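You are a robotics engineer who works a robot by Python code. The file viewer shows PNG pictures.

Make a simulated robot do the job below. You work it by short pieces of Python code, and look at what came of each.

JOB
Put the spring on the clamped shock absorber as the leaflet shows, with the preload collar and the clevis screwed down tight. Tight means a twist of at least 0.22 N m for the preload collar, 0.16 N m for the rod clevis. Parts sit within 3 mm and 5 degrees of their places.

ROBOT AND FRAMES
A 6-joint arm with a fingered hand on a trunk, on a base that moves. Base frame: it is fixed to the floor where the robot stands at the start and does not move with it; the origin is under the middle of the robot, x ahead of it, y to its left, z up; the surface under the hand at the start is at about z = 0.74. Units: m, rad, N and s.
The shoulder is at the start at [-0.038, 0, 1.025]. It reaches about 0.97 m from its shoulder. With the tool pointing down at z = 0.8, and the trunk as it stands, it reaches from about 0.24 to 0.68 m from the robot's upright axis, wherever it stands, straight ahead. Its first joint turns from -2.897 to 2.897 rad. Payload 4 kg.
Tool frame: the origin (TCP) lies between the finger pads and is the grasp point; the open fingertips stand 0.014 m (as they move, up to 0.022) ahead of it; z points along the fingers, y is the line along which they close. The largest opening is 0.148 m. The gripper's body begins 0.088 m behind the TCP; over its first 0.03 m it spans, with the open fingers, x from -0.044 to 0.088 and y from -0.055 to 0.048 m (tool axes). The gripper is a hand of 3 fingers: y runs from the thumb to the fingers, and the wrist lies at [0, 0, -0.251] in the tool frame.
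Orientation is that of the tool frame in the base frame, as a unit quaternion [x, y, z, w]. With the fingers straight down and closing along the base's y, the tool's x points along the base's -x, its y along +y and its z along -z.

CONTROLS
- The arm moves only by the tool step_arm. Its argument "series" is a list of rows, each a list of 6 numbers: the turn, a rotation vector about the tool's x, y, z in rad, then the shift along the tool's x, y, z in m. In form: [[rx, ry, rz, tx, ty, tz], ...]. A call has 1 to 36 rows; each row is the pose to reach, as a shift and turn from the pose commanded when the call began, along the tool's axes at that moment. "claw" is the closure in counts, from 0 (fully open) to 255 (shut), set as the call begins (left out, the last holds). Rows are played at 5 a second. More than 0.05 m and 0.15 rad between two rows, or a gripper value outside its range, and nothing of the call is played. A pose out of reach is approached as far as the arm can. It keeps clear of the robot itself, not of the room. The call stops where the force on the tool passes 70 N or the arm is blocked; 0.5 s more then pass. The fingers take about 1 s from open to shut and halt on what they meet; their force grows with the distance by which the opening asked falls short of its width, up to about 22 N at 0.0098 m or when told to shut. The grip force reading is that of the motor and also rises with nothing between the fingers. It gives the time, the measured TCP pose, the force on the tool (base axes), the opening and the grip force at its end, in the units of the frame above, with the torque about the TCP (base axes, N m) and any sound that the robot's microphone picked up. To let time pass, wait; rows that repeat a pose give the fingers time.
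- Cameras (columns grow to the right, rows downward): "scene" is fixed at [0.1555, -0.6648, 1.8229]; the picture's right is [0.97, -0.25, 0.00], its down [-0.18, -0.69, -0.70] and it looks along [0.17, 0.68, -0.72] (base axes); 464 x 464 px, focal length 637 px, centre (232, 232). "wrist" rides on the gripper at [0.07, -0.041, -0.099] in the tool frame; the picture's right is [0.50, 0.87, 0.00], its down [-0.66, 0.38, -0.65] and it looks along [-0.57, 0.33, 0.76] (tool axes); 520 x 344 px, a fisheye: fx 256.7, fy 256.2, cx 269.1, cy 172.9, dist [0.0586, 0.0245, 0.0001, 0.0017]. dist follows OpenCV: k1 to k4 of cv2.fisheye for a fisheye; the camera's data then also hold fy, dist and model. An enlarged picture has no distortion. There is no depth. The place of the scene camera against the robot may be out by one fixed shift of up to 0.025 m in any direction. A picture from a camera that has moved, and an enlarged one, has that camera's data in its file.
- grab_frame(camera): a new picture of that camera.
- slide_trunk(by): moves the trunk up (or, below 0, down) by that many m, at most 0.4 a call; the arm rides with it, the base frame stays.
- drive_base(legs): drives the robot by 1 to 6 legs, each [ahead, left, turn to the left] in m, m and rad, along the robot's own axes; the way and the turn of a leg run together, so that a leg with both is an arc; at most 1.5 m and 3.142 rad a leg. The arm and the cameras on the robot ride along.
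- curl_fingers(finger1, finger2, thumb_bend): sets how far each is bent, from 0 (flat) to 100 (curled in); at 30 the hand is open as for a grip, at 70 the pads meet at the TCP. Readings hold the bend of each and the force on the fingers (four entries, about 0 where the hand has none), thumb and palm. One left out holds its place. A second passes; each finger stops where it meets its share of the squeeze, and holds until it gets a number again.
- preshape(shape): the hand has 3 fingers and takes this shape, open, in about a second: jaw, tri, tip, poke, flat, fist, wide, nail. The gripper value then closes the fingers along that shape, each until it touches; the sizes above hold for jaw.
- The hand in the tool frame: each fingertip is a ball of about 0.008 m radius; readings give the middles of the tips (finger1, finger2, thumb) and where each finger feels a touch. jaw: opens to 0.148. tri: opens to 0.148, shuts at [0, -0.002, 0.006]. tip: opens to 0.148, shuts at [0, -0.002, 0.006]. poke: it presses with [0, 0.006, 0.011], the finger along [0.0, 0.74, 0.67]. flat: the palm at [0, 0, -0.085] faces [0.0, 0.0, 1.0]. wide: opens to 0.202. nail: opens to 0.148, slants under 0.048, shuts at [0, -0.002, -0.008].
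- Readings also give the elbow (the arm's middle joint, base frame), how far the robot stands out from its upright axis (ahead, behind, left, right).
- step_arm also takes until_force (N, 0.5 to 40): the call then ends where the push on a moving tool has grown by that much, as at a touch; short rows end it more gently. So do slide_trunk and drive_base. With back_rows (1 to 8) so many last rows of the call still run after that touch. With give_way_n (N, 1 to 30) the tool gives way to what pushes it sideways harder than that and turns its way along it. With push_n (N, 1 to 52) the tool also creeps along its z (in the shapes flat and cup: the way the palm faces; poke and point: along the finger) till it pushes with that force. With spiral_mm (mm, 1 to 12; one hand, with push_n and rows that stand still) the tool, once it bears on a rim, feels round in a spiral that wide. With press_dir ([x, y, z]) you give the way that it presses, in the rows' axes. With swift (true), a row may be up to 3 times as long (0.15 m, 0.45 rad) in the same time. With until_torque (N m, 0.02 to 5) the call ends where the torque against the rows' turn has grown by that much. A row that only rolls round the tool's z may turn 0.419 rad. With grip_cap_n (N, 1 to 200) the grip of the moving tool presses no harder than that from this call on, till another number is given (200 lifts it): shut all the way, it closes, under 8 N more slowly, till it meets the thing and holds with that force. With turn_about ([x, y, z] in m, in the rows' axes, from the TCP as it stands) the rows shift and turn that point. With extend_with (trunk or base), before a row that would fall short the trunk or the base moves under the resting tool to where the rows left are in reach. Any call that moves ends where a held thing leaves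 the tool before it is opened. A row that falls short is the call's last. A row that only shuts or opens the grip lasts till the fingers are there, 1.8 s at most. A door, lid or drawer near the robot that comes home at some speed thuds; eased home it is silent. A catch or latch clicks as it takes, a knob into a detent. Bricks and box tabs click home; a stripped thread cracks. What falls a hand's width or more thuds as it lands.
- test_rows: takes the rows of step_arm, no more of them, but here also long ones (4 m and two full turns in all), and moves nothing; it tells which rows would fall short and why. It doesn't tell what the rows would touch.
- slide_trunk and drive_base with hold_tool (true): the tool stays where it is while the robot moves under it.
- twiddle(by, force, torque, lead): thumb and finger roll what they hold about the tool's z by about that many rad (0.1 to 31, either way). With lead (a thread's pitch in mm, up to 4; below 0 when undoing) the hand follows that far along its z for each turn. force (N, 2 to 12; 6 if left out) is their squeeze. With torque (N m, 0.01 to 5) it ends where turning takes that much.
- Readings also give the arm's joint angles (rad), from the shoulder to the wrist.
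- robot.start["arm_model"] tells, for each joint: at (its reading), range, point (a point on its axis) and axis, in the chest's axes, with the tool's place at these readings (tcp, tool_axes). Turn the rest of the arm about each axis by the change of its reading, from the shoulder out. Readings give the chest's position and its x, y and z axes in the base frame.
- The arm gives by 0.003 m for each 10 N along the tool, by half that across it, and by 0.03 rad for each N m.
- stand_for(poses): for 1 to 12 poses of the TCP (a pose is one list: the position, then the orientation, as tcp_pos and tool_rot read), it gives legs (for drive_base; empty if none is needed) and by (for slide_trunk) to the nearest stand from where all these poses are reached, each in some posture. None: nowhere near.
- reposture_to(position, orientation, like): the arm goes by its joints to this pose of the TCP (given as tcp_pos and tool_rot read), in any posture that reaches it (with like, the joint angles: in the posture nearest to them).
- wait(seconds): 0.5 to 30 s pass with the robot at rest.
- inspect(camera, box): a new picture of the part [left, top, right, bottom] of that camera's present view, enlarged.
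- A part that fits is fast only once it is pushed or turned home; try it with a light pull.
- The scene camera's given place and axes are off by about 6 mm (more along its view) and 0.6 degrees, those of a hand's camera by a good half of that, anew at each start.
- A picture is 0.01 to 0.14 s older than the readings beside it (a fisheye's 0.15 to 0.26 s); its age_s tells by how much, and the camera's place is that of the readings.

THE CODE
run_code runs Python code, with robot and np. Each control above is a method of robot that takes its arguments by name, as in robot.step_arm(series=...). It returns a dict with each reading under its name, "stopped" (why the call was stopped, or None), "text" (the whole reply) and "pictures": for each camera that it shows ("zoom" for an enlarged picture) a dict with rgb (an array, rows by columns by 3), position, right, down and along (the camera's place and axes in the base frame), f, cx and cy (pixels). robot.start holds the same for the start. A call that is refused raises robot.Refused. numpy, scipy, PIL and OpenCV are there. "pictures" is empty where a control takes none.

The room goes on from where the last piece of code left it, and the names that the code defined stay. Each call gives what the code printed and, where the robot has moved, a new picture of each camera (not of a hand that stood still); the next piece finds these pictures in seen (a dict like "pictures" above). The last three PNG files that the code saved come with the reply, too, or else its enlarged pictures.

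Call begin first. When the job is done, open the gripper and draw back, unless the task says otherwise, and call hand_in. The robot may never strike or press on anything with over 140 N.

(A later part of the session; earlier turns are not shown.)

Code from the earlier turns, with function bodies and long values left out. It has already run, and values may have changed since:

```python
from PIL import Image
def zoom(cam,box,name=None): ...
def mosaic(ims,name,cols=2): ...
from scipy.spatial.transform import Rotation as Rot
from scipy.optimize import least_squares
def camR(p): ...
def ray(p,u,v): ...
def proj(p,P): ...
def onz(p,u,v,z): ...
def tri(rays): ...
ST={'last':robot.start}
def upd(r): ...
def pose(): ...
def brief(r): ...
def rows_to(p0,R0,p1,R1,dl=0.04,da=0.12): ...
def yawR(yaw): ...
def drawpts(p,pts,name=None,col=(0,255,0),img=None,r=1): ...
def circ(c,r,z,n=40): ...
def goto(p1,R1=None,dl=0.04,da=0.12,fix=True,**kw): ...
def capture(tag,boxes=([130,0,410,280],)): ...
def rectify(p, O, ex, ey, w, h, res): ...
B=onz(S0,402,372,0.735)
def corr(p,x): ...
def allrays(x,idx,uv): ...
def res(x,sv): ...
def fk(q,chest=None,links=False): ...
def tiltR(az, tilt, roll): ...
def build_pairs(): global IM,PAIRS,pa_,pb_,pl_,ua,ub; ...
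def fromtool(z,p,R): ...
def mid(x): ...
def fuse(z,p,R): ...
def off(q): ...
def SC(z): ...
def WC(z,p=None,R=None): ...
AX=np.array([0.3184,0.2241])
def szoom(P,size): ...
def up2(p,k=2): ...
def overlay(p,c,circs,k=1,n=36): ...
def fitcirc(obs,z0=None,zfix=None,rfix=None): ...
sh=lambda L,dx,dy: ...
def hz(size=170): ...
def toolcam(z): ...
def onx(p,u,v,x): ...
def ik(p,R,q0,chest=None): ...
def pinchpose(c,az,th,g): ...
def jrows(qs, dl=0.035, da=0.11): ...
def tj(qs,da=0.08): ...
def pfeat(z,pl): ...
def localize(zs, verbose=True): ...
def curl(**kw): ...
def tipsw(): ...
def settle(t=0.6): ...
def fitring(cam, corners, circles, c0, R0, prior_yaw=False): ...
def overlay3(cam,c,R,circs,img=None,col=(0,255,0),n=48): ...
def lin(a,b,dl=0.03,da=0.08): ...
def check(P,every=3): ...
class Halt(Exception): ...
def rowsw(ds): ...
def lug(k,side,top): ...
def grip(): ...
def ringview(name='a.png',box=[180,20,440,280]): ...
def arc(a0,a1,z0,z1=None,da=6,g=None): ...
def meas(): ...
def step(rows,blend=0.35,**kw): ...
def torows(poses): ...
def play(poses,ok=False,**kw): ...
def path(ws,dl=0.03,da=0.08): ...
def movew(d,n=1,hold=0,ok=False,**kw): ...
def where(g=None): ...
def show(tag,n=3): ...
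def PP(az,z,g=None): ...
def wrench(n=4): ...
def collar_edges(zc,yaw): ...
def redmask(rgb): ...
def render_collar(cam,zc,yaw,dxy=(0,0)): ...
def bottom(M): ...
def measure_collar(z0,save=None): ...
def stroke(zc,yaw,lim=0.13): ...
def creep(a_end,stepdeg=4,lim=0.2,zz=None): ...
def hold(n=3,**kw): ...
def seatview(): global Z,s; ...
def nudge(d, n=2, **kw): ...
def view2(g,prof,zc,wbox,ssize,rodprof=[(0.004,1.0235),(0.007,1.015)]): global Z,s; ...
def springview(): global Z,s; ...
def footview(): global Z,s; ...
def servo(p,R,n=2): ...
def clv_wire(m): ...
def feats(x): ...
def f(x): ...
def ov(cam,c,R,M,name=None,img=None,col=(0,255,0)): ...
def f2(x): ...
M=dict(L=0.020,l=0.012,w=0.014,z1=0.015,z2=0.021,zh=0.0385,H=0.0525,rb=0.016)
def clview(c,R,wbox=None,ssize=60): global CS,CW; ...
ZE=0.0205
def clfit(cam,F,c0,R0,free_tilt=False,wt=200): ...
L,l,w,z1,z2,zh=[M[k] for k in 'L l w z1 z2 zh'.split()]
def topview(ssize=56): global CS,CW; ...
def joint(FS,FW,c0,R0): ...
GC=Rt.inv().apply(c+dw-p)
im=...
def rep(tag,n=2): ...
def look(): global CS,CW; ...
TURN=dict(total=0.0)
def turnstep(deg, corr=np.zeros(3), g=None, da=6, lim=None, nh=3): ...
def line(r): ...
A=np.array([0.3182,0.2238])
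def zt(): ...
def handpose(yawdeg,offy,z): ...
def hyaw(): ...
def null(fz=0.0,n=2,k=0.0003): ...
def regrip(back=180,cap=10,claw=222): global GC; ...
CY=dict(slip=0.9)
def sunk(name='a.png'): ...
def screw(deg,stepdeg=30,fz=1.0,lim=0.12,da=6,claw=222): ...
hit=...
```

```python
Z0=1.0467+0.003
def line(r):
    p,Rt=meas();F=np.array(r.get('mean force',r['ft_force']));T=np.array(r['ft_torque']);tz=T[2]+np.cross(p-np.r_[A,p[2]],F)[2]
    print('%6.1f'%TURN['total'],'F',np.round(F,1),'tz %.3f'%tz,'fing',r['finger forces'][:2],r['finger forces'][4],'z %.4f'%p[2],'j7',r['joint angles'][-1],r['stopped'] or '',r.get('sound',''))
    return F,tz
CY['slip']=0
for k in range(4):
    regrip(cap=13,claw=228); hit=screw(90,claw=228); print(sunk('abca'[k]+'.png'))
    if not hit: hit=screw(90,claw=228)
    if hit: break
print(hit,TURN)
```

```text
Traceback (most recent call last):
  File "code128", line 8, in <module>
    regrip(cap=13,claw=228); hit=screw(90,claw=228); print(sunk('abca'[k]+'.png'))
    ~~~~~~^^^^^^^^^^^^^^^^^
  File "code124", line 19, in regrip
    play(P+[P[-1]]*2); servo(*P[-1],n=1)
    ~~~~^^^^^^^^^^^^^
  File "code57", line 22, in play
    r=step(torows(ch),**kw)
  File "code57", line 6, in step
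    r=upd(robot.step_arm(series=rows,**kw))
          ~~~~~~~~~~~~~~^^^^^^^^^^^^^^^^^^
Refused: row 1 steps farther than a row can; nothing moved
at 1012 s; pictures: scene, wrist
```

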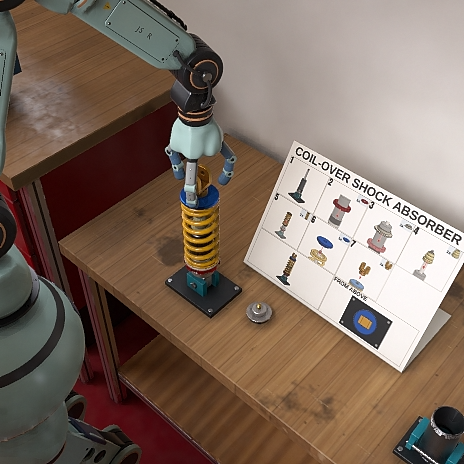

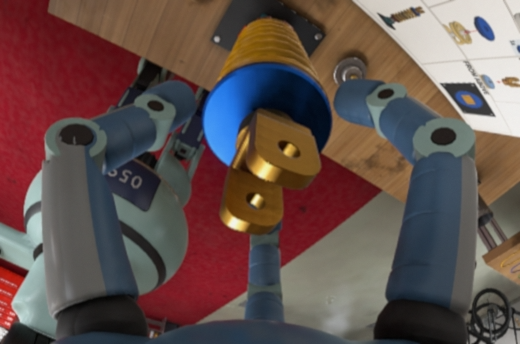

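```python
def regrip(back=180,cap=10,claw=222,offy=0.004):
    global GC
    y=hyaw()+CY['slip']
    if max(ST['last']['finger forces'][:2])>1:
        if 'mean force' in ST['last']: null(0,1)
        hold(3,claw=125)
    ST['cmd']=meas()
    n=max(2,int(np.ceil(back/7.5))); P=[handpose(y+back*(i+1)/n,0.002+(offy-0.002)*(i+1)/n,zt()) for i in range(n)]
    play(P+[P[-1]]*2); servo(*P[-1],n=1)
    hold(3,claw=170,grip_cap_n=6); hold(4,claw=192,ok=True); 
    if 'mean force' in ST['last']: null(0,1)
    hold(4,claw=claw,grip_cap_n=cap,ok=True)
    if 'mean force' in ST['last']: null(0,2)
    grip()
    p,R=meas(); GC=R.inv().apply(np.r_[A,p[2]-0.0231]-p); print('GC',np.round(GC*1000,1),'yaw %.1f'%hyaw())
for k in range(4):
    regrip(cap=13,claw=228); hit=screw(90,claw=228); print(sunk('abca'[k]+'.png'))
    if not hit: hit=screw(90,claw=228)
    if hit: break
print(hit,TURN)
```

```text
1024.2 [0.318, 0.2217, 1.0481] F [10.5, 10.5] [2.7, 0.1] [[0.0252, 0.0122, 0.0045], [-0.0248, 0.0129, 0.0062], [0.0004, -0.0175, 0.0029]] [[0.02, 0.0117, 0.0044], [-0.0197, 0.0109, 0.0053], [0.0008, -0.0119, 0.0028]] [-1.79, 1.66, -0.08]
GC [-1.1  1.8 23.1] yaw 36.3
 639.2 F [ 0.2 -0.1  0.1] tz 0.040 fing [11.3, 11.1] 3.4 z 1.0472 j7 -1.417  
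 669.0 F [-1.   0.6  0.2] tz 0.048 fing [11.9, 11.4] 2.8 z 1.0475 j7 -0.885  
 699.2 F [0.1 0.2 0.2] tz 0.020 fing [11.9, 12.0] 2.8 z 1.0475 j7 -0.353  
[np.int64(624), np.int64(627), np.int64(627), np.int64(626)]
 729.0 F [-0.8 -2.6 -0.2] tz 0.017 fing [11.3, 12.6] 3.2 z 1.0473 j7 0.175  
 759.3 F [0.6 1.1 0.1] tz 0.067 fing [13.1, 12.0] 2.4 z 1.0472 j7 0.691  
 788.8 F [0.2 0.5 0.4] tz 0.009 fing [13.1, 12.4] 2.6 z 1.0462 j7 1.204  
1053.4 [0.3185, 0.2234, 1.046] F [11.2, 11.0] [3.0, 0.0] [[0.0261, 0.0117, 0.0053], [-0.0249, 0.0103, 0.0048], [-0.0001, -0.0195, 0.002]] [[0.0213, 0.0128, 0.0046], [-0.0197, 0.0113, 0.0047], [0.0013, -0.0125, 0.003]] [-0.88, 1.1, 0.0]
GC [-0.5  1.1 23.1] yaw 36.3
 818.7 F [-0.4  0.3 -0.2] tz 0.020 fing [11.2, 11.2] 3.3 z 1.0461 j7 -1.408  
 848.6 F [1.7 1.2 1.3] tz 0.041 fing [11.5, 12.0] 2.8 z 1.0459 j7 -0.89  
 878.9 F [-2.  -1.2  0. ] tz 0.040 fing [12.7, 11.2] 3.2 z 1.0454 j7 -0.363  
[np.int64(629), np.int64(631), np.int64(631), np.int64(630)]
 909.0 F [ 0.1 -0.2  0.4] tz 0.020 fing [12.1, 11.9] 2.7 z 1.0453 j7 0.15  
 938.7 F [-0.2 -0.3 -0.1] tz 0.040 fing [12.7, 12.7] 2.2 z 1.0455 j7 0.67  
 968.8 F [0.4 2.7 0. ] tz 0.049 fing [13.5, 12.0] 2.5 z 1.0459 j7 1.187  
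1083.3 [0.3196, 0.2221, 1.0443] F [11.0, 11.0] [3.5, 0.0] [[0.0255, 0.0123, 0.0055], [-0.0251, 0.0123, 0.0052], [0.0, -0.0188, 0.0026]] [[0.0209, 0.0117, 0.005], [-0.02, 0.0105, 0.0049], [-0.0007, -0.0124, 0.0019]] [-1.23, 0.63, 0.08]
GC [ 0.1  2.2 23.1] yaw 36.2
 998.7 F [-0.5 -0.1  0. ] tz 0.039 fing [11.5, 11.1] 3.7 z 1.0444 j7 -1.422  
1029.0 F [ 4.1 -1.4 -0.1] tz 0.040 fing [10.7, 13.2] 3.4 z 1.0441 j7 -0.887  
1058.6 F [-0.3  0.9  0.6] tz 0.017 fing [12.4, 11.6] 2.7 z 1.0443 j7 -0.367  
[np.int64(633), np.int64(635), np.int64(635), np.int64(634)]
1088.7 F [-0.1  0.4  0.1] tz 0.029 fing [12.5, 12.1] 3.0 z 1.0438 j7 0.164  
1118.4 F [ 0.3  0.8 -0.4] tz 0.028 fing [12.5, 12.1] 2.2 z 1.0438 j7 0.691  
1148.5 F [-0.5  0.1 -0.1] tz 0.031 fing [12.7, 12.4] 2.1 z 1.0439 j7 1.215  
1113.0 [0.3182, 0.223, 1.0437] F [10.9, 10.4] [2.8, 0.1] [[0.0255, 0.0128, 0.0048], [-0.0254, 0.0111, 0.0038], [0.0005, -0.0204, 0.002]] [[0.0206, 0.0111, 0.0051], [-0.0186, 0.0105, 0.005], [0.0004, -0.0136, 0.0026]] [-1.68, 1.18, -0.21]
GC [-0.3  0.9 23.1] yaw 36.6
1178.8 F [ 2.7  0.2 -0. ] tz 0.021 fing [10.8, 12.2] 3.8 z 1.0437 j7 -1.412  
1208.7 F [-0.2  0.1  0.1] tz 0.030 fing [12.3, 12.0] 3.1 z 1.0434 j7 -0.89  
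1238.9 F [-0.   0.5  0.3] tz 0.039 fing [12.3, 11.8] 2.6 z 1.0434 j7 -0.363  
[np.int64(637), np.int64(639), np.int64(639), np.int64(638)]
1268.9 F [0.8 0.1 2.8] tz 0.040 fing [12.6, 12.7] 2.9 z 1.0425 j7 0.155  
1298.3 F [ 0.4 -0.1 -0. ] tz 0.050 fing [12.5, 12.7] 2.1 z 1.0428 j7 0.667  
1328.6 F [-0.5 -2.3 -0.3] tz -0.019 fing [11.5, 13.0] 1.6 z 1.0431 j7 1.197  
False {'total': np.float64(1328.6394305240847)}
at 1123 s; pictures: scene, wrist, b.png, c.png, a.png
```

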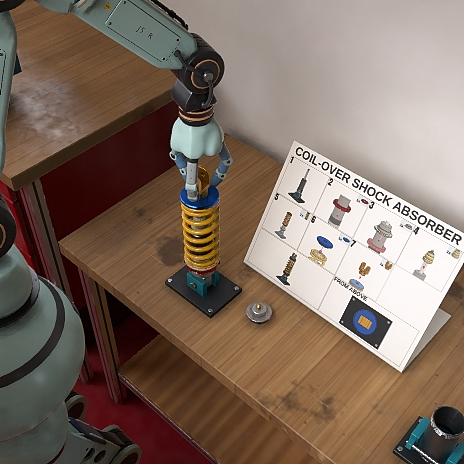

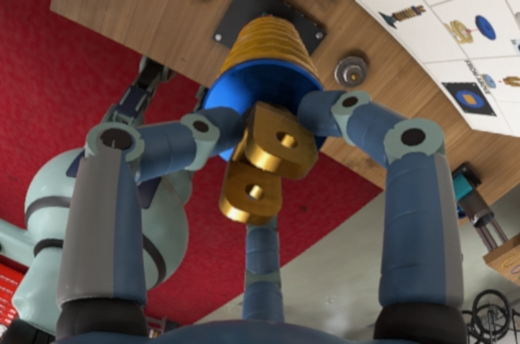

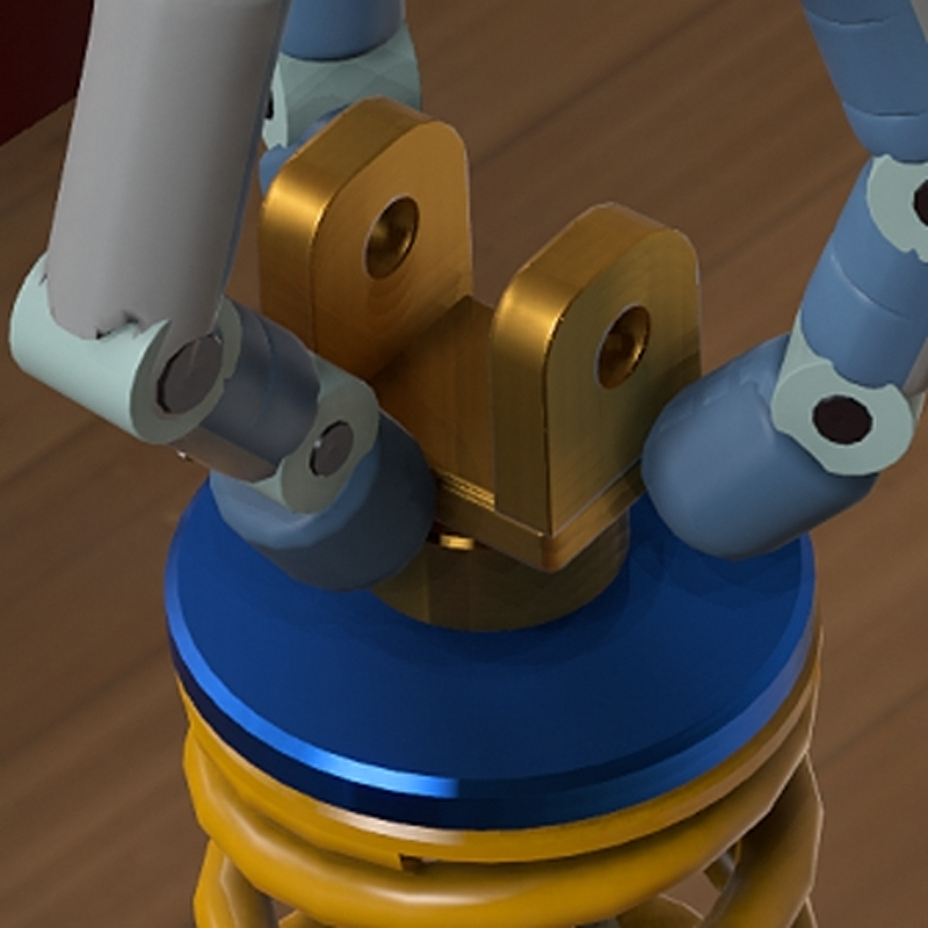

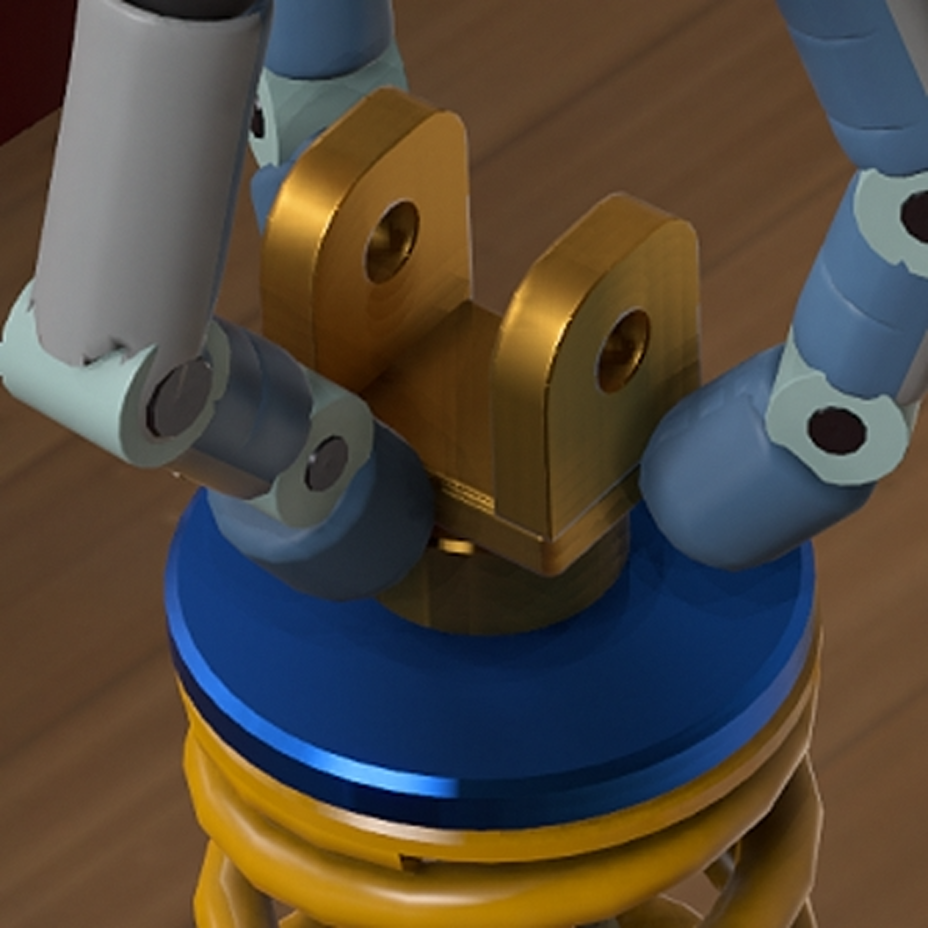

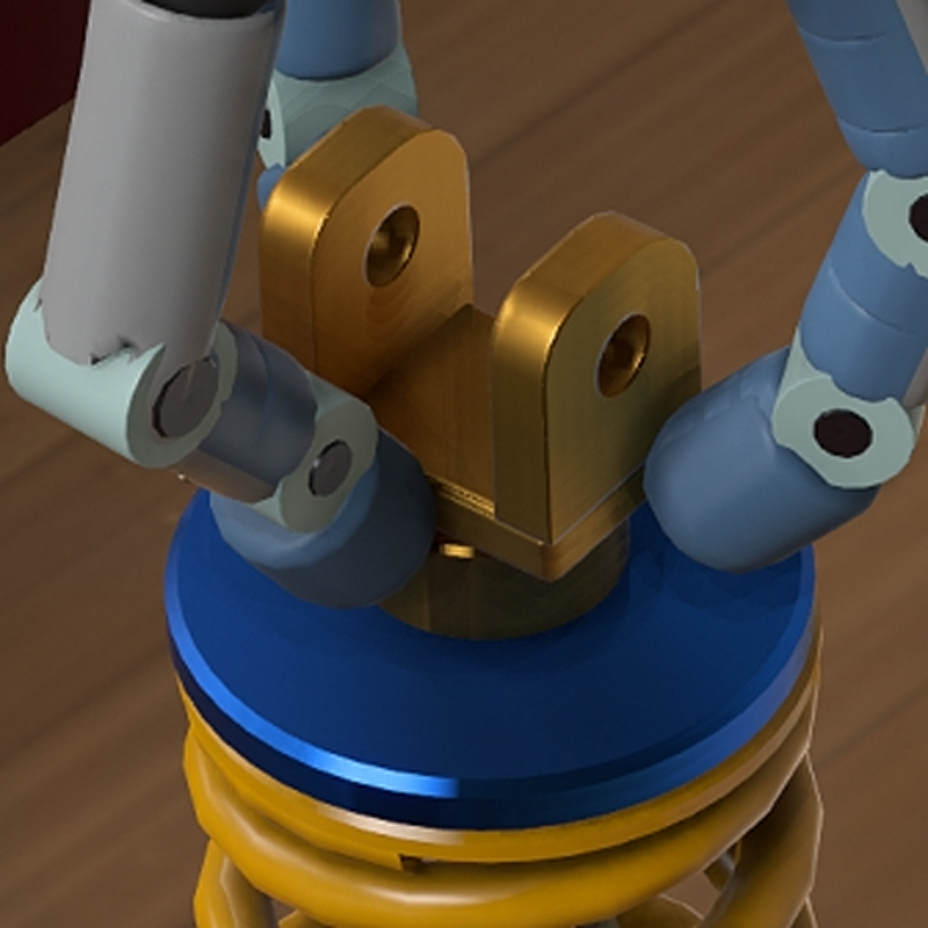

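```python
def zt(): return 1.0445-0.00125*(TURN['total']-1329)/360
def turnstep(deg,corr=np.zeros(3),g=None,da=6,lim=None,nh=3):
    g=GC if g is None else g
    p,R=ST['cmd'];Ac=p+R.apply(g);n=max(1,int(np.ceil(abs(deg)/da)));P=[]
    for i in range(n):
        a=np.radians(deg)*(i+1)/n;Q=Rot.from_euler('z',-a)
        P.append((Ac+Q.apply(p-Ac)+np.array([0,0,-0.00125*a/(2*np.pi)])+np.array(corr)*min(1,(i+1)/min(n,2)),Q*R))
    y0=pose()[1]
    kw={'until_torque':lim} if lim else {}
    r=step(torows(P+[P[-1]]*nh),blend=0,**kw)
    TURN['total']+=-np.degrees((pose()[1]*y0.inv()).as_rotvec()[2])
    return r
for k in range(3):
    regrip(cap=13,claw=228); hit=screw(90,claw=228,da=4,fz=0.5); print(sunk('a.png'))
    if not hit: hit=screw(90,claw=228,da=4,fz=0.5)
    if hit: break
print(hit,TURN)
```

```text
1143.1 [0.3195, 0.2236, 1.0446] F [11.4, 11.3] [3.1, 0.0] [[0.026, 0.011, 0.0051], [-0.025, 0.0116, 0.0056], [0.0003, -0.0197, 0.0021]] [[0.0212, 0.0119, 0.0048], [-0.0206, 0.0108, 0.0059], [-0.0005, -0.0127, 0.0033]] [-1.64, 0.58, 2.03]
GC [-0.   1.1 23.1] yaw 36.1
1358.1 F [ 0.6  2.2 -0.1] tz 0.008 fing [12.4, 12.6] 2.3 z 1.0451 j7 -1.421  
1388.3 F [-0.8  0.7 -0.1] tz 0.039 fing [12.9, 12.3] 1.7 z 1.0450 j7 -0.895  
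1418.2 F [0.9 0.2 0.3] tz 0.070 fing [13.0, 13.1] 2.3 z 1.0444 j7 -0.374  
[np.int64(641), np.int64(643), np.int64(643), np.int64(642)]
1448.3 F [-0.1  1.2  0.2] tz 0.029 fing [14.0, 11.9] 1.7 z 1.0444 j7 0.141  
1478.4 F [ 2.   0.3 -0. ] tz 0.038 fing [13.5, 12.8] 0.8 z 1.0441 j7 0.674  
1507.9 F [0.6 0.1 0. ] tz 0.019 fing [13.0, 12.6] 1.5 z 1.0444 j7 1.192  
1176.6 [0.3179, 0.2228, 1.0413] F [10.6, 10.8] [3.7, 0.1] [[0.0257, 0.0116, 0.0048], [-0.025, 0.0117, 0.005], [0.0, -0.0188, 0.0021]] [[0.021, 0.0125, 0.005], [-0.019, 0.0114, 0.0051], [-0.0002, -0.0138, 0.0015]] [-0.54, 0.88, 0.06]
GC [-0.5  1.1 23.1] yaw 36.8
1537.6 F [0.1 0.2 0.1] tz 0.020 fing [11.2, 10.8] 3.5 z 1.0420 j7 -1.428  
1567.8 F [ 1.6 -0.9  0.3] tz -0.018 fing [10.5, 12.2] 2.9 z 1.0425 j7 -0.906  
1597.6 F [-1.7  1.2  0.2] tz 0.048 fing [12.9, 11.6] 3.4 z 1.0413 j7 -0.375  
[np.int64(645), np.int64(647), np.int64(647), np.int64(646)]
1627.9 F [-0.2 -1.1 -0. ] tz 0.021 fing [11.6, 12.5] 2.5 z 1.0412 j7 0.147  
1658.0 F [-2.5 -0.4  0.1] tz 0.033 fing [11.8, 12.7] 3.4 z 1.0412 j7 0.663  
1687.7 F [-0.  -0.3 -0.1] tz 0.020 fing [12.3, 12.5] 1.9 z 1.0416 j7 1.185  
1210.1 [0.3192, 0.2211, 1.0425] F [10.7, 10.7] [3.1, 0.1] [[0.0248, 0.0116, 0.005], [-0.0252, 0.011, 0.0047], [-0.0002, -0.0185, 0.0013]] [[0.0201, 0.01, 0.0051], [-0.0195, 0.011, 0.0048], [-0.0006, -0.0129, 0.0024]] [-0.88, 0.38, -0.04]
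GC [-0.9  2.5 23.1] yaw 37.2
1717.5 F [ 0.6 -0.4  0.3] tz 0.021 fing [11.6, 11.8] 3.5 z 1.0428 j7 -1.431  
1748.0 F [ 1.  -0.2  0.3] tz 0.021 fing [11.8, 12.3] 2.6 z 1.0429 j7 -0.899  
1777.3 F [ 2.2 -1.  -0.2] tz 0.023 fing [11.7, 12.9] 1.9 z 1.0420 j7 -0.384  
[np.int64(649), np.int64(651), np.int64(652), np.int64(650)]
1793.0 F [ 0.1  0.4 -0.1] tz 0.119 fing [13.3, 11.9] 2.6 z 1.0421 j7 -0.112 stopped in row 5: the torque grew by the amount asked; the commanded pose is now the measured one 
True {'total': np.float64(1792.9976598630992)}
at 1219 s; pictures: scene, wrist, a.png
```

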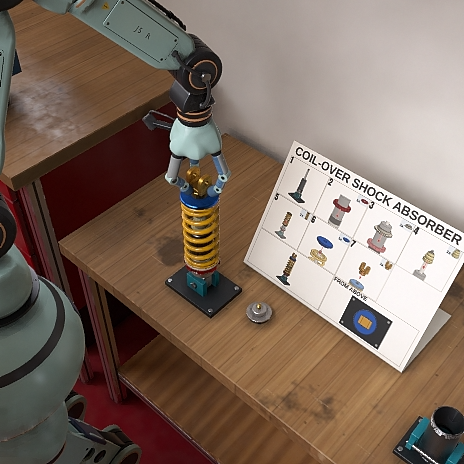

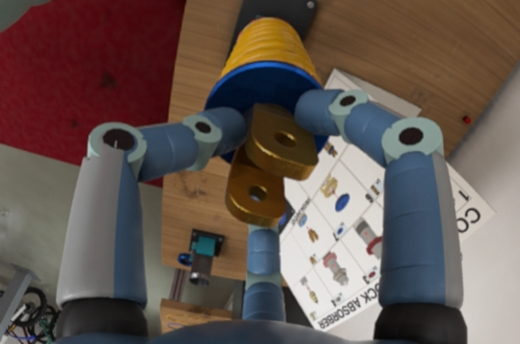

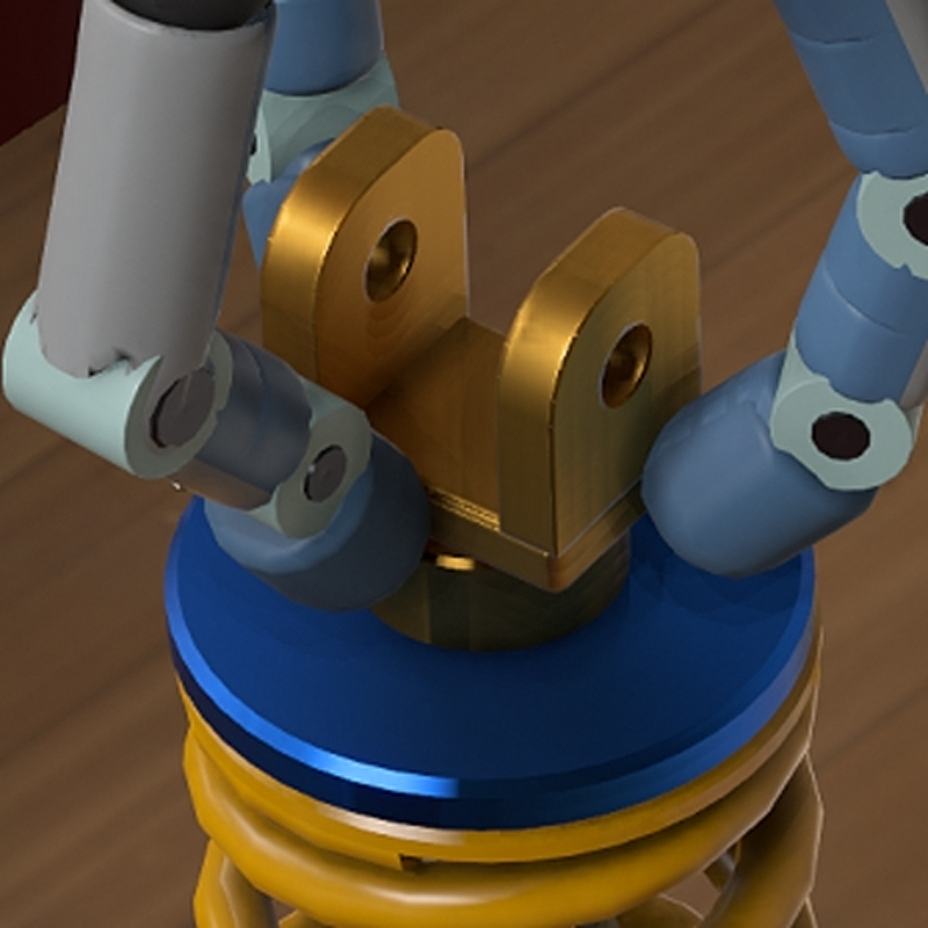

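```python
def tq(n=8):
    F=[];T=[]
    for i in range(n):
        r=settle(0.5);F.append(r['mean force']);T.append(r['ft_torque'])
    F=np.mean(F,0);p,R=meas();Tz=np.array(T)[:,2]+np.cross(p-np.r_[A,p[2]],F)[2]
    print('tz %.3f +- %.3f'%(Tz.mean(),Tz.std()/np.sqrt(n)),'F',np.round(F,1),'fing',r['finger forces'],'hand yaw %.1f'%hyaw(),r.get('sound',''),np.round(Tz,2)); return Tz.mean()
tq(); grip()
CS=up2(szoom([*AX,1.035],46)); Image.fromarray(CS['rgb']).save('a.png')
CW=up2(WC(zoom('wrist',[185,70,345,230]))); Image.fromarray(CW['rgb']).save('b.png')
Image.fromarray(ov(CS,np.r_[AX,1.0175],Rot.from_euler('z',np.radians(-56.3)),M)).save('c.png')
```

```text
tz 0.186 +- 0.006 F [0.6 1.2 0.1] fing [13.3, 12.1, 0.1, 0.0, 2.3, 0.0] hand yaw -68.1  [0.16 0.18 0.2  0.21 0.21 0.19 0.19 0.17]
1222.9 [0.3169, 0.2253, 1.0418] F [13.3, 12.1] [2.3, 0.0] [[0.0249, 0.0111, 0.0047], [-0.0256, 0.0119, 0.0052], [0.0002, -0.019, 0.0018]] [[0.0203, 0.0111, 0.0049], [-0.0212, 0.0107, 0.0053], [0.0011, -0.0124, 0.0017]] [0.76, 1.18, -0.16]
at 1223 s; pictures: scene, wrist, a.png, b.png, c.png
```

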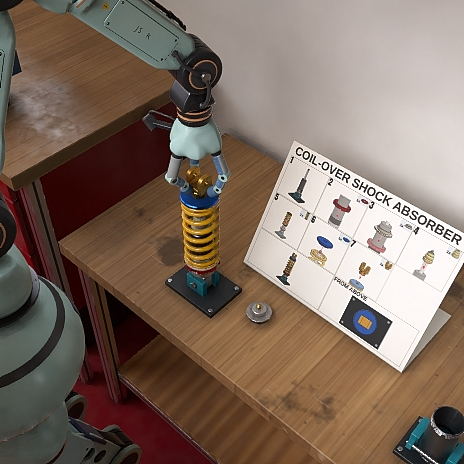

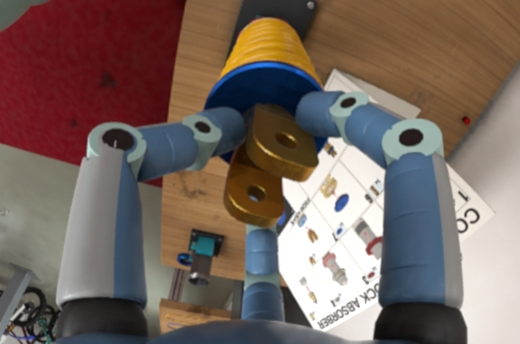

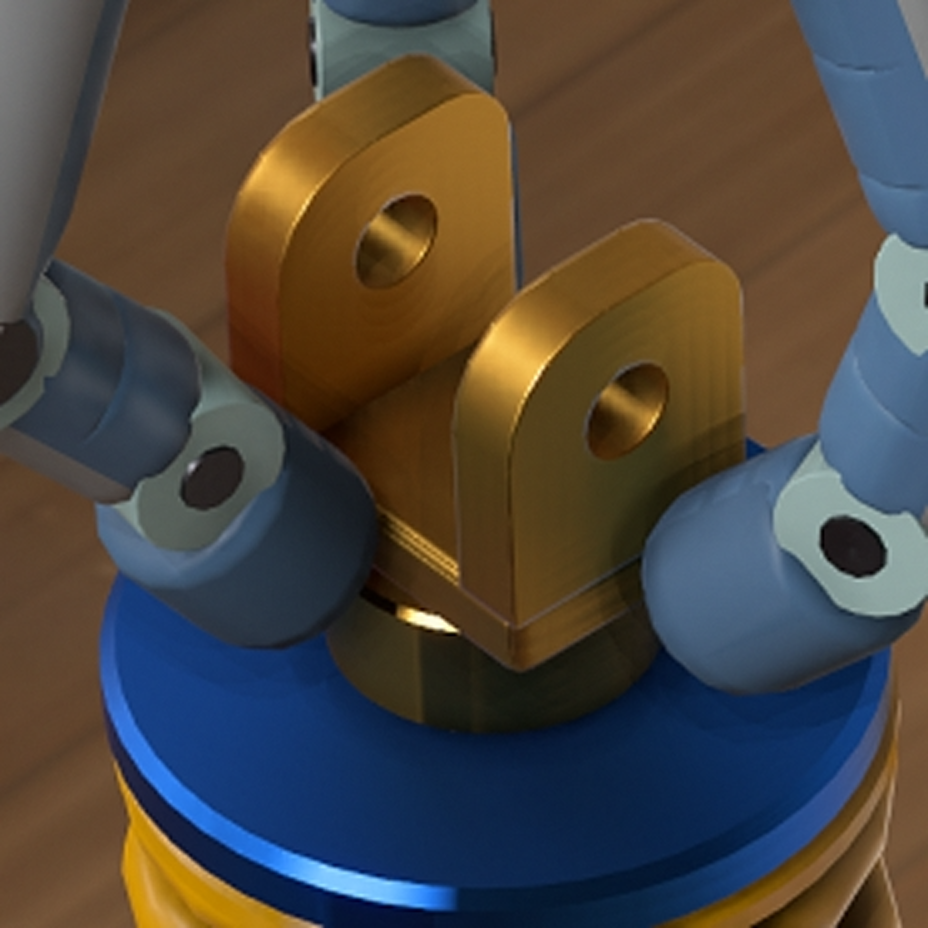

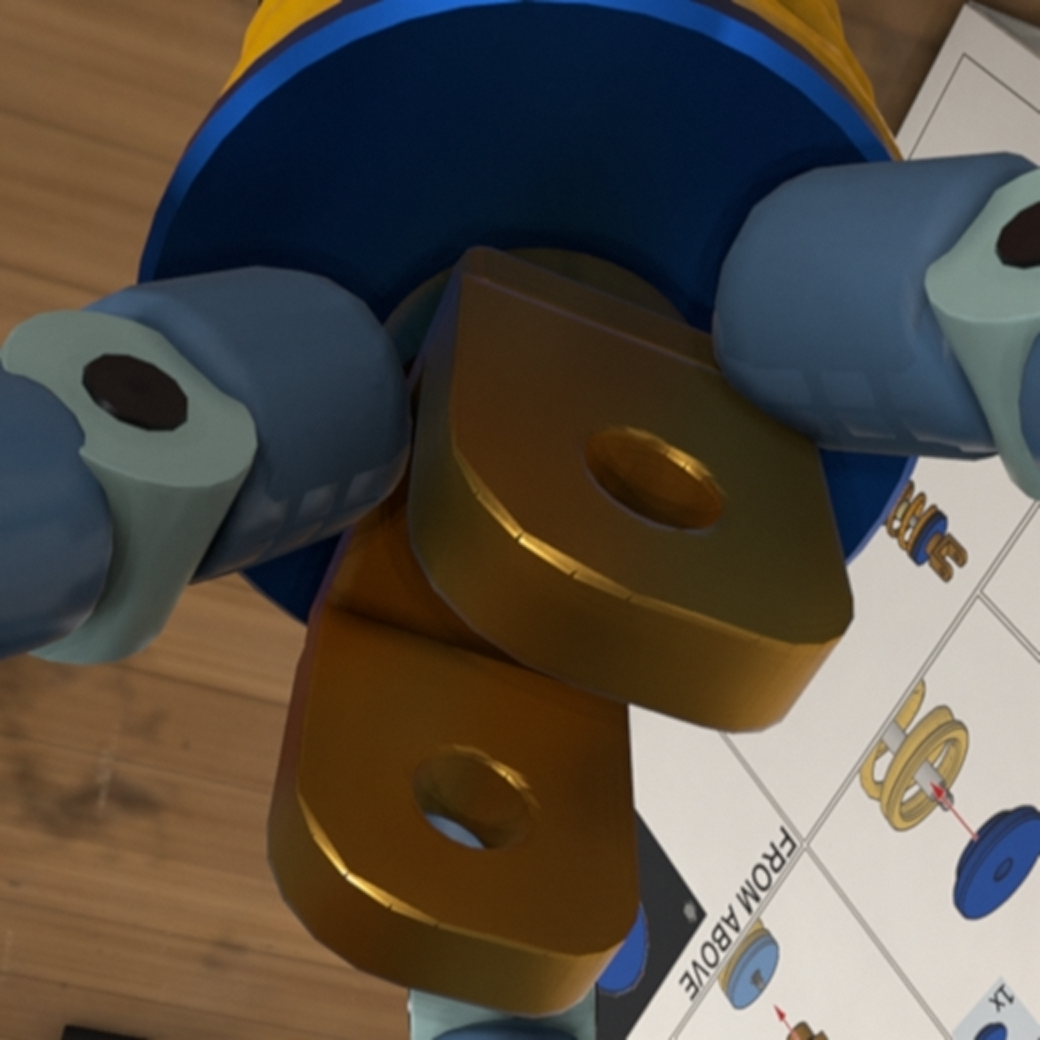

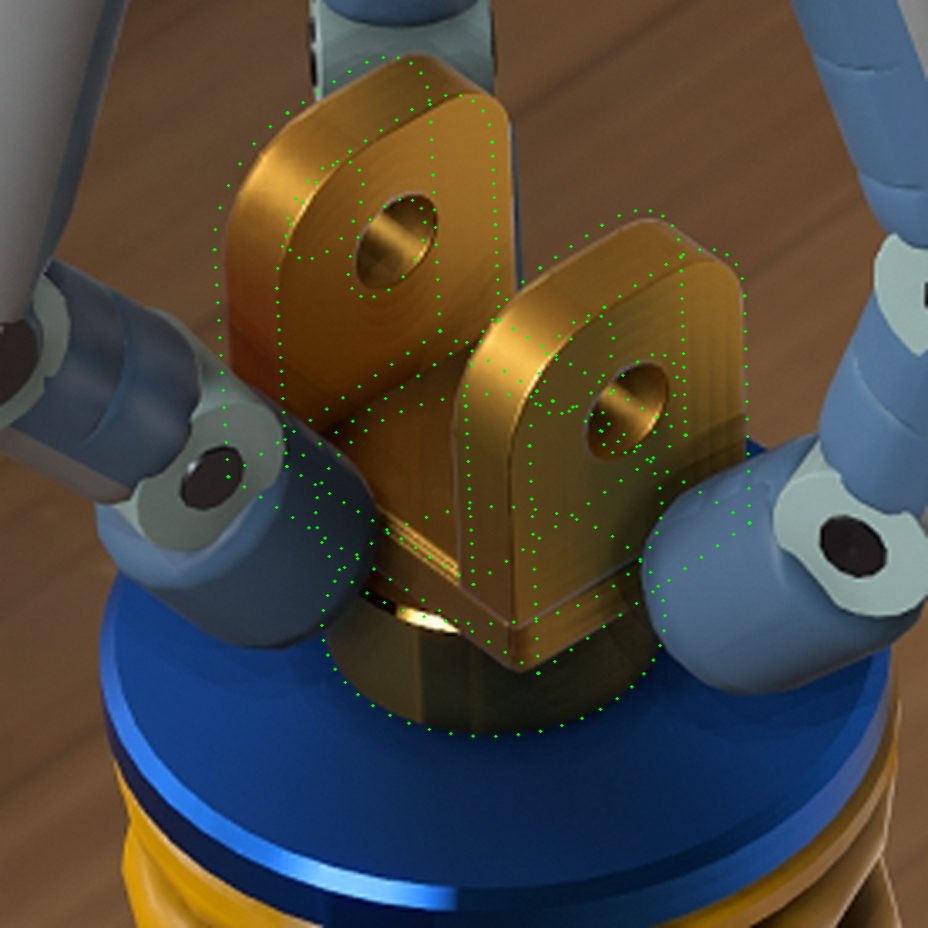

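```python
FS=[((627,411),(L,0,zh)),((397,241),(-l,0,zh)),((514,628),(L,-w,ZE))]
def yawfit(cam,FS):
    def fn(x):
        R=Rot.from_euler('z',x[0]);c=np.r_[AX+x[1]*np.array([0.97,-0.245]),x[2]]
        return np.concatenate([proj(cam,c+R.apply(X))[0]-uv for uv,X in FS])
    s=least_squares(fn,[-1,0,1.017],x_scale=[.03,.001,.001]); return np.degrees(s.x[0]),s.x[1:],np.round(s.fun,1)
print(yawfit(CS,FS)); PRE=CS
for i in range(4):
    r=turnstep(1.5,da=0.75,nh=3); line(r); t=tq(6)
    if t>0.222: break
CS=up2(szoom([*AX,1.035],46)); Image.fromarray(CS['rgb']).save('a.png')
```

```text
(np.float64(-61.45031229716742), array([0.0002, 1.0177]), array([-0.7, -0.3,  0.2, -0.5,  0.6,  0.8]))
1794.1 F [ 0.5  2.3 -0.1] tz 0.175 fing [14.0, 11.8] 2.0 z 1.0420 j7 -0.094  
tz 0.208 +- 0.013 F [0.4 2.6 0.1] fing [14.0, 11.6, 0.0, 0.0, 1.9, 0.0] hand yaw -69.2  [0.16 0.23 0.2  0.17 0.21 0.25]
1795.6 F [0.2 0.7 0.2] tz 0.209 fing [13.0, 12.0] 2.1 z 1.0422 j7 -0.068  
tz 0.214 +- 0.009 F [0.3 0.6 0.2] fing [13.1, 12.0, 0.0, 0.0, 2.2, 0.1] hand yaw -70.7  [0.19 0.22 0.2  0.26 0.2  0.22]
1797.4 F [ 0.3  1.6 -0.2] tz 0.227 fing [13.9, 11.6] 1.6 z 1.0420 j7 -0.042  
tz 0.230 +- 0.004 F [0.6 2.2 0.1] fing [13.7, 11.5, 0.0, 0.0, 1.8, 0.1] hand yaw -72.4  [0.25 0.23 0.22 0.24 0.23 0.24]
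at 1236 s; pictures: scene, wrist, a.png
```

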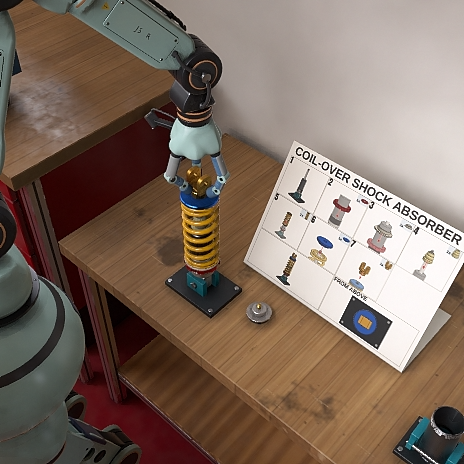

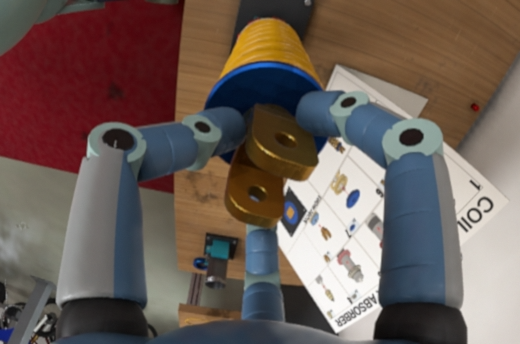

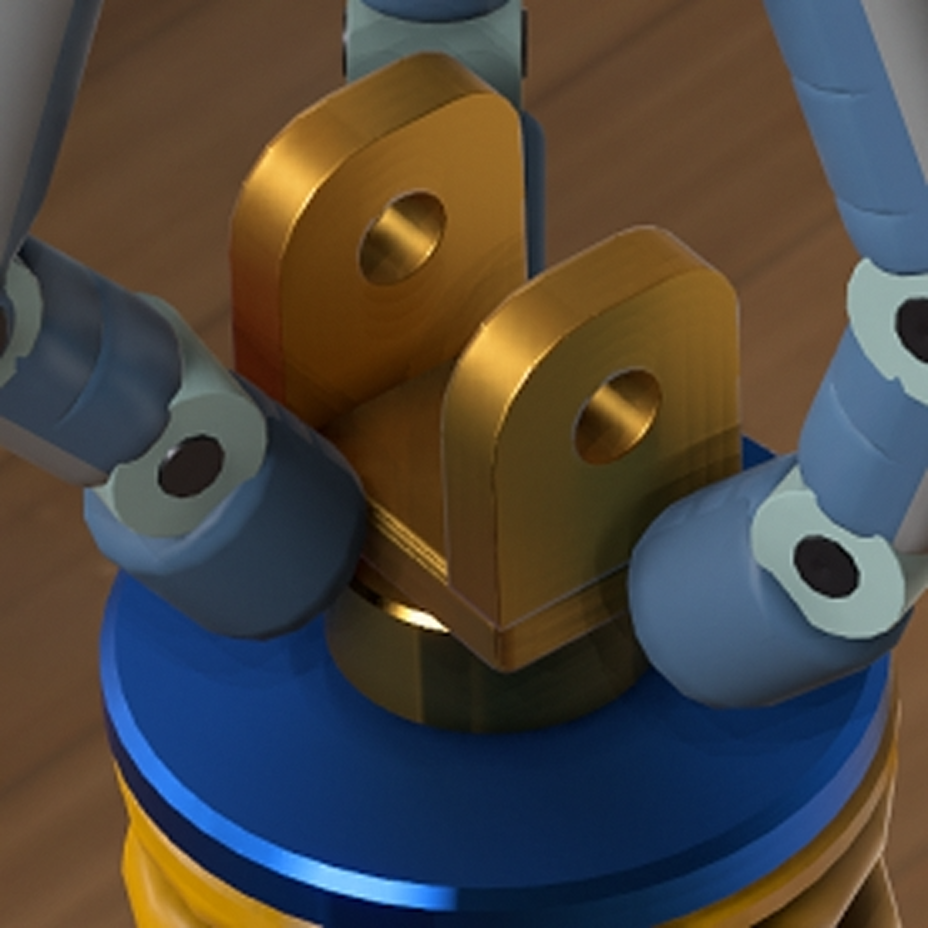

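```python
print('loaded',yawfit(CS,[((618,416),(L,0,zh)),((403,238),(-l,0,zh)),((499,628),(L,-w,ZE))]))
for i in range(3):
    r=turnstep(-2,da=1,nh=3); line(r); t=tq(3)
    if t<0.06: break
hold(4,claw=110,ok=True); tq(8)
ST['cmd']=meas(); movew([0,0,0.06],6,hold=2); tq(6)
CS=up2(szoom([*AX,1.035],46)); Image.fromarray(CS['rgb']).save('a.png')
SP=up2(szoom([*AX,0.75],84)); Image.fromarray(SP['rgb']).save('b.png')
```

```text
loaded (np.float64(-64.65672432818346), array([0.0002, 1.0178]), array([-1. , -0.4,  0.2, -1. ,  0.9,  1.4]))
1795.4 F [ 0.5  2.6 -0.1] tz 0.116 fing [12.7, 11.4] 1.7 z 1.0423 j7 -0.079  
tz 0.169 +- 0.007 F [0.9 2.4 0.3] fing [13.1, 11.7, 0.0, 0.0, 1.6, 0.0] hand yaw -70.5  [0.19 0.17 0.16]
1793.6 F [0.9 1.7 0.2] tz 0.087 fing [12.1, 11.7] 1.5 z 1.0422 j7 -0.105  
tz 0.074 +- 0.005 F [0.7 1.3 0.1] fing [12.6, 12.1, 0.0, 0.0, 1.0, 0.0] hand yaw -68.7  [0.07 0.09 0.07]
1791.8 F [ 0.4 -0.5  0.3] tz -0.119 fing [11.5, 12.9] 1.0 z 1.0413 j7 -0.136  
tz -0.045 +- 0.011 F [ 0.5 -1.   0.4] fing [11.2, 12.8, 0.0, 0.1, 1.0, 0.0] hand yaw -66.9  [-0.02 -0.06 -0.06]
tz -0.006 +- 0.006 F [0.  0.  0.1] fing [0.1, 0.0, 0.1, 0.1, 0.0, 0.1] hand yaw -66.8  [-0.02 -0.03 -0.01  0.01  0.02  0.01 -0.02 -0.01]
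tz -0.005 +- 0.007 F [-0.   0.1  0. ] fing [0.0, 0.0, 0.1, 0.0, 0.0, 0.1] hand yaw -66.8  [-0.02  0.01  0.01 -0.01  0.01 -0.03]
at 1256 s; pictures: scene, wrist, a.png, b.png
```

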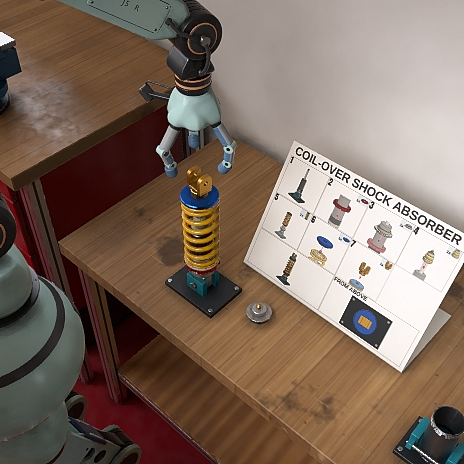

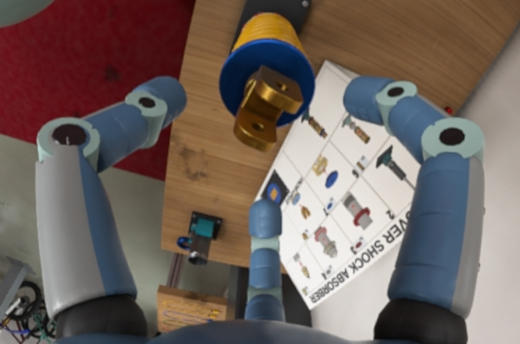

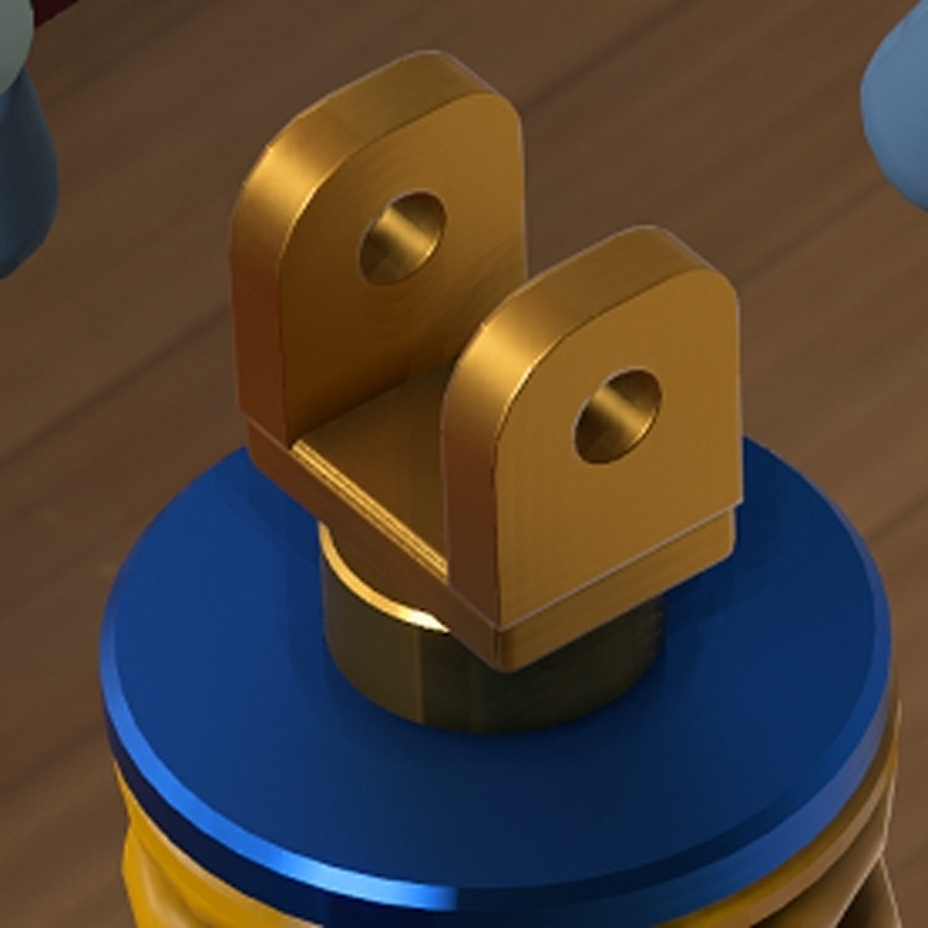

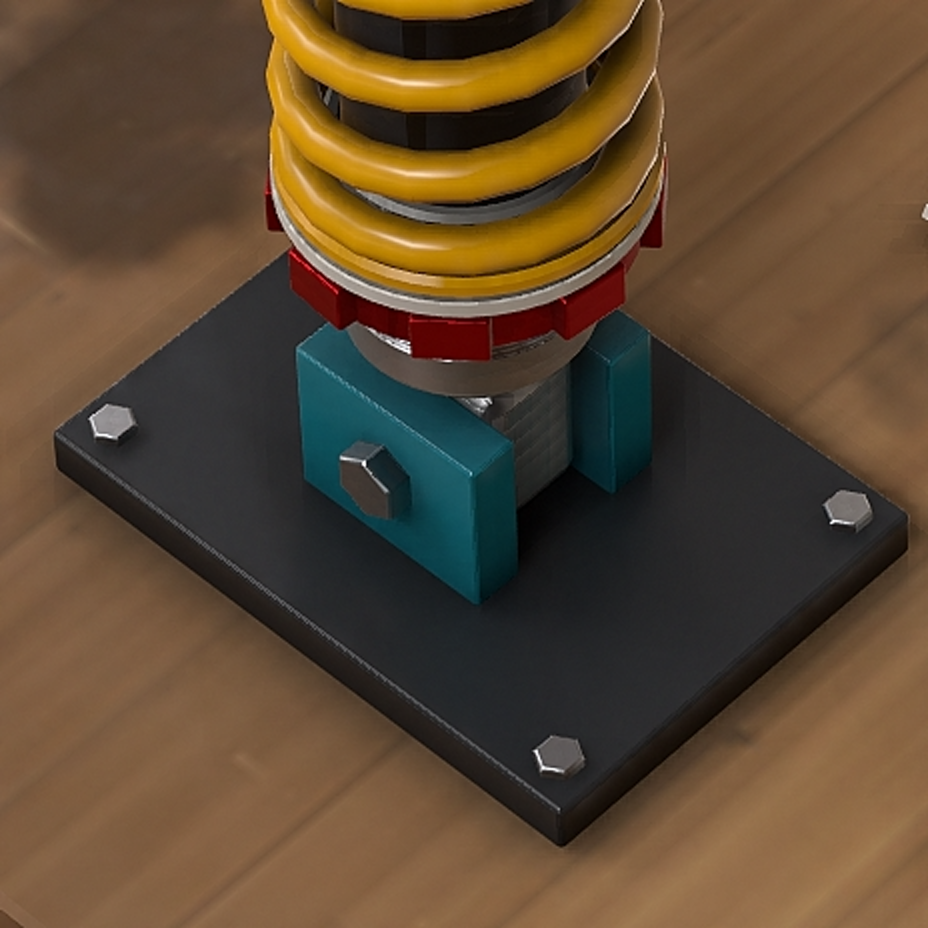

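```python
B=[np.ravel(onz(SP,uv,0.753)) for uv in ((113,421),(559,754),(848,508))]
d1=B[1]-B[0];d2=B[2]-B[1]
print(B,np.degrees(np.arctan2(d1[1],d1[0])),np.degrees(np.arctan2(d2[1],d2[0])),np.linalg.norm(d1),np.linalg.norm(d2),(B[0]+B[2])/2)
print(yawfit(CS,[((618,416),(L,0,zh)),((403,238),(-l,0,zh)),((499,628),(L,-w,ZE)),((742,501),(L,w,ZE)),((239,408),(-L,-w,ZE))]))
CW=up2(WC(zoom('wrist',[205,30,335,160]))); Image.fromarray(CW['rgb']).save('b.png')
im=overlay3(CS,np.r_[AX+0.0002*np.array([0.97,-0.245]),0],Rot.identity(),[(0.035,1.016),(0.016,1.016)],col=(255,255,0),n=72);Image.fromarray(im).save('a.png')
```

```text
Traceback (most recent call last):
  File "code134", line 1, in <module>
    B=[np.ravel(onz(SP,uv,0.753)) for uv in ((113,421),(559,754),(848,508))]
                ~~~^^^^^^^^^^^^^
TypeError: onz() missing 1 required positional argument: 'z'
at 1256 s; pictures: none, as the robot has not moved
```

```python
B=[np.ravel(onz(SP,*uv,0.753)) for uv in ((113,421),(559,754),(848,508))]
d1=B[1]-B[0];d2=B[2]-B[1]
print(B,np.degrees(np.arctan2(d1[1],d1[0])),np.degrees(np.arctan2(d2[1],d2[0])),np.linalg.norm(d1),np.linalg.norm(d2),(B[0]+B[2])/2)
print(yawfit(CS,[((618,416),(L,0,zh)),((403,238),(-l,0,zh)),((499,628),(L,-w,ZE)),((742,501),(L,w,ZE)),((239,408),(-L,-w,ZE))]))
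CW=up2(WC(zoom('wrist',[205,30,335,160]))); Image.fromarray(CW['rgb']).save('b.png')
im=overlay3(CS,np.r_[AX+0.0002*np.array([0.97,-0.245]),0],Rot.identity(),[(0.035,1.016),(0.016,1.016)],col=(255,255,0),n=72);Image.fromarray(im).save('a.png')
```

```text
[array([0.2508, 0.2525, 0.753 ]), array([0.3184, 0.1507, 0.753 ]), array([0.3868, 0.1961, 0.753 ])] -56.40900065728738 33.590398267593216 0.1222061188492992 0.08206548943494502 [0.3188 0.2243 0.753 ]
(np.float64(-64.55645046582472), array([0.0003, 1.0177]), array([-0.5,  0.3,  0.2, -0. ,  1.5,  2.2,  0.6,  0. , -1.8, -2.6]))
at 1256 s; pictures: b.png, a.png
```

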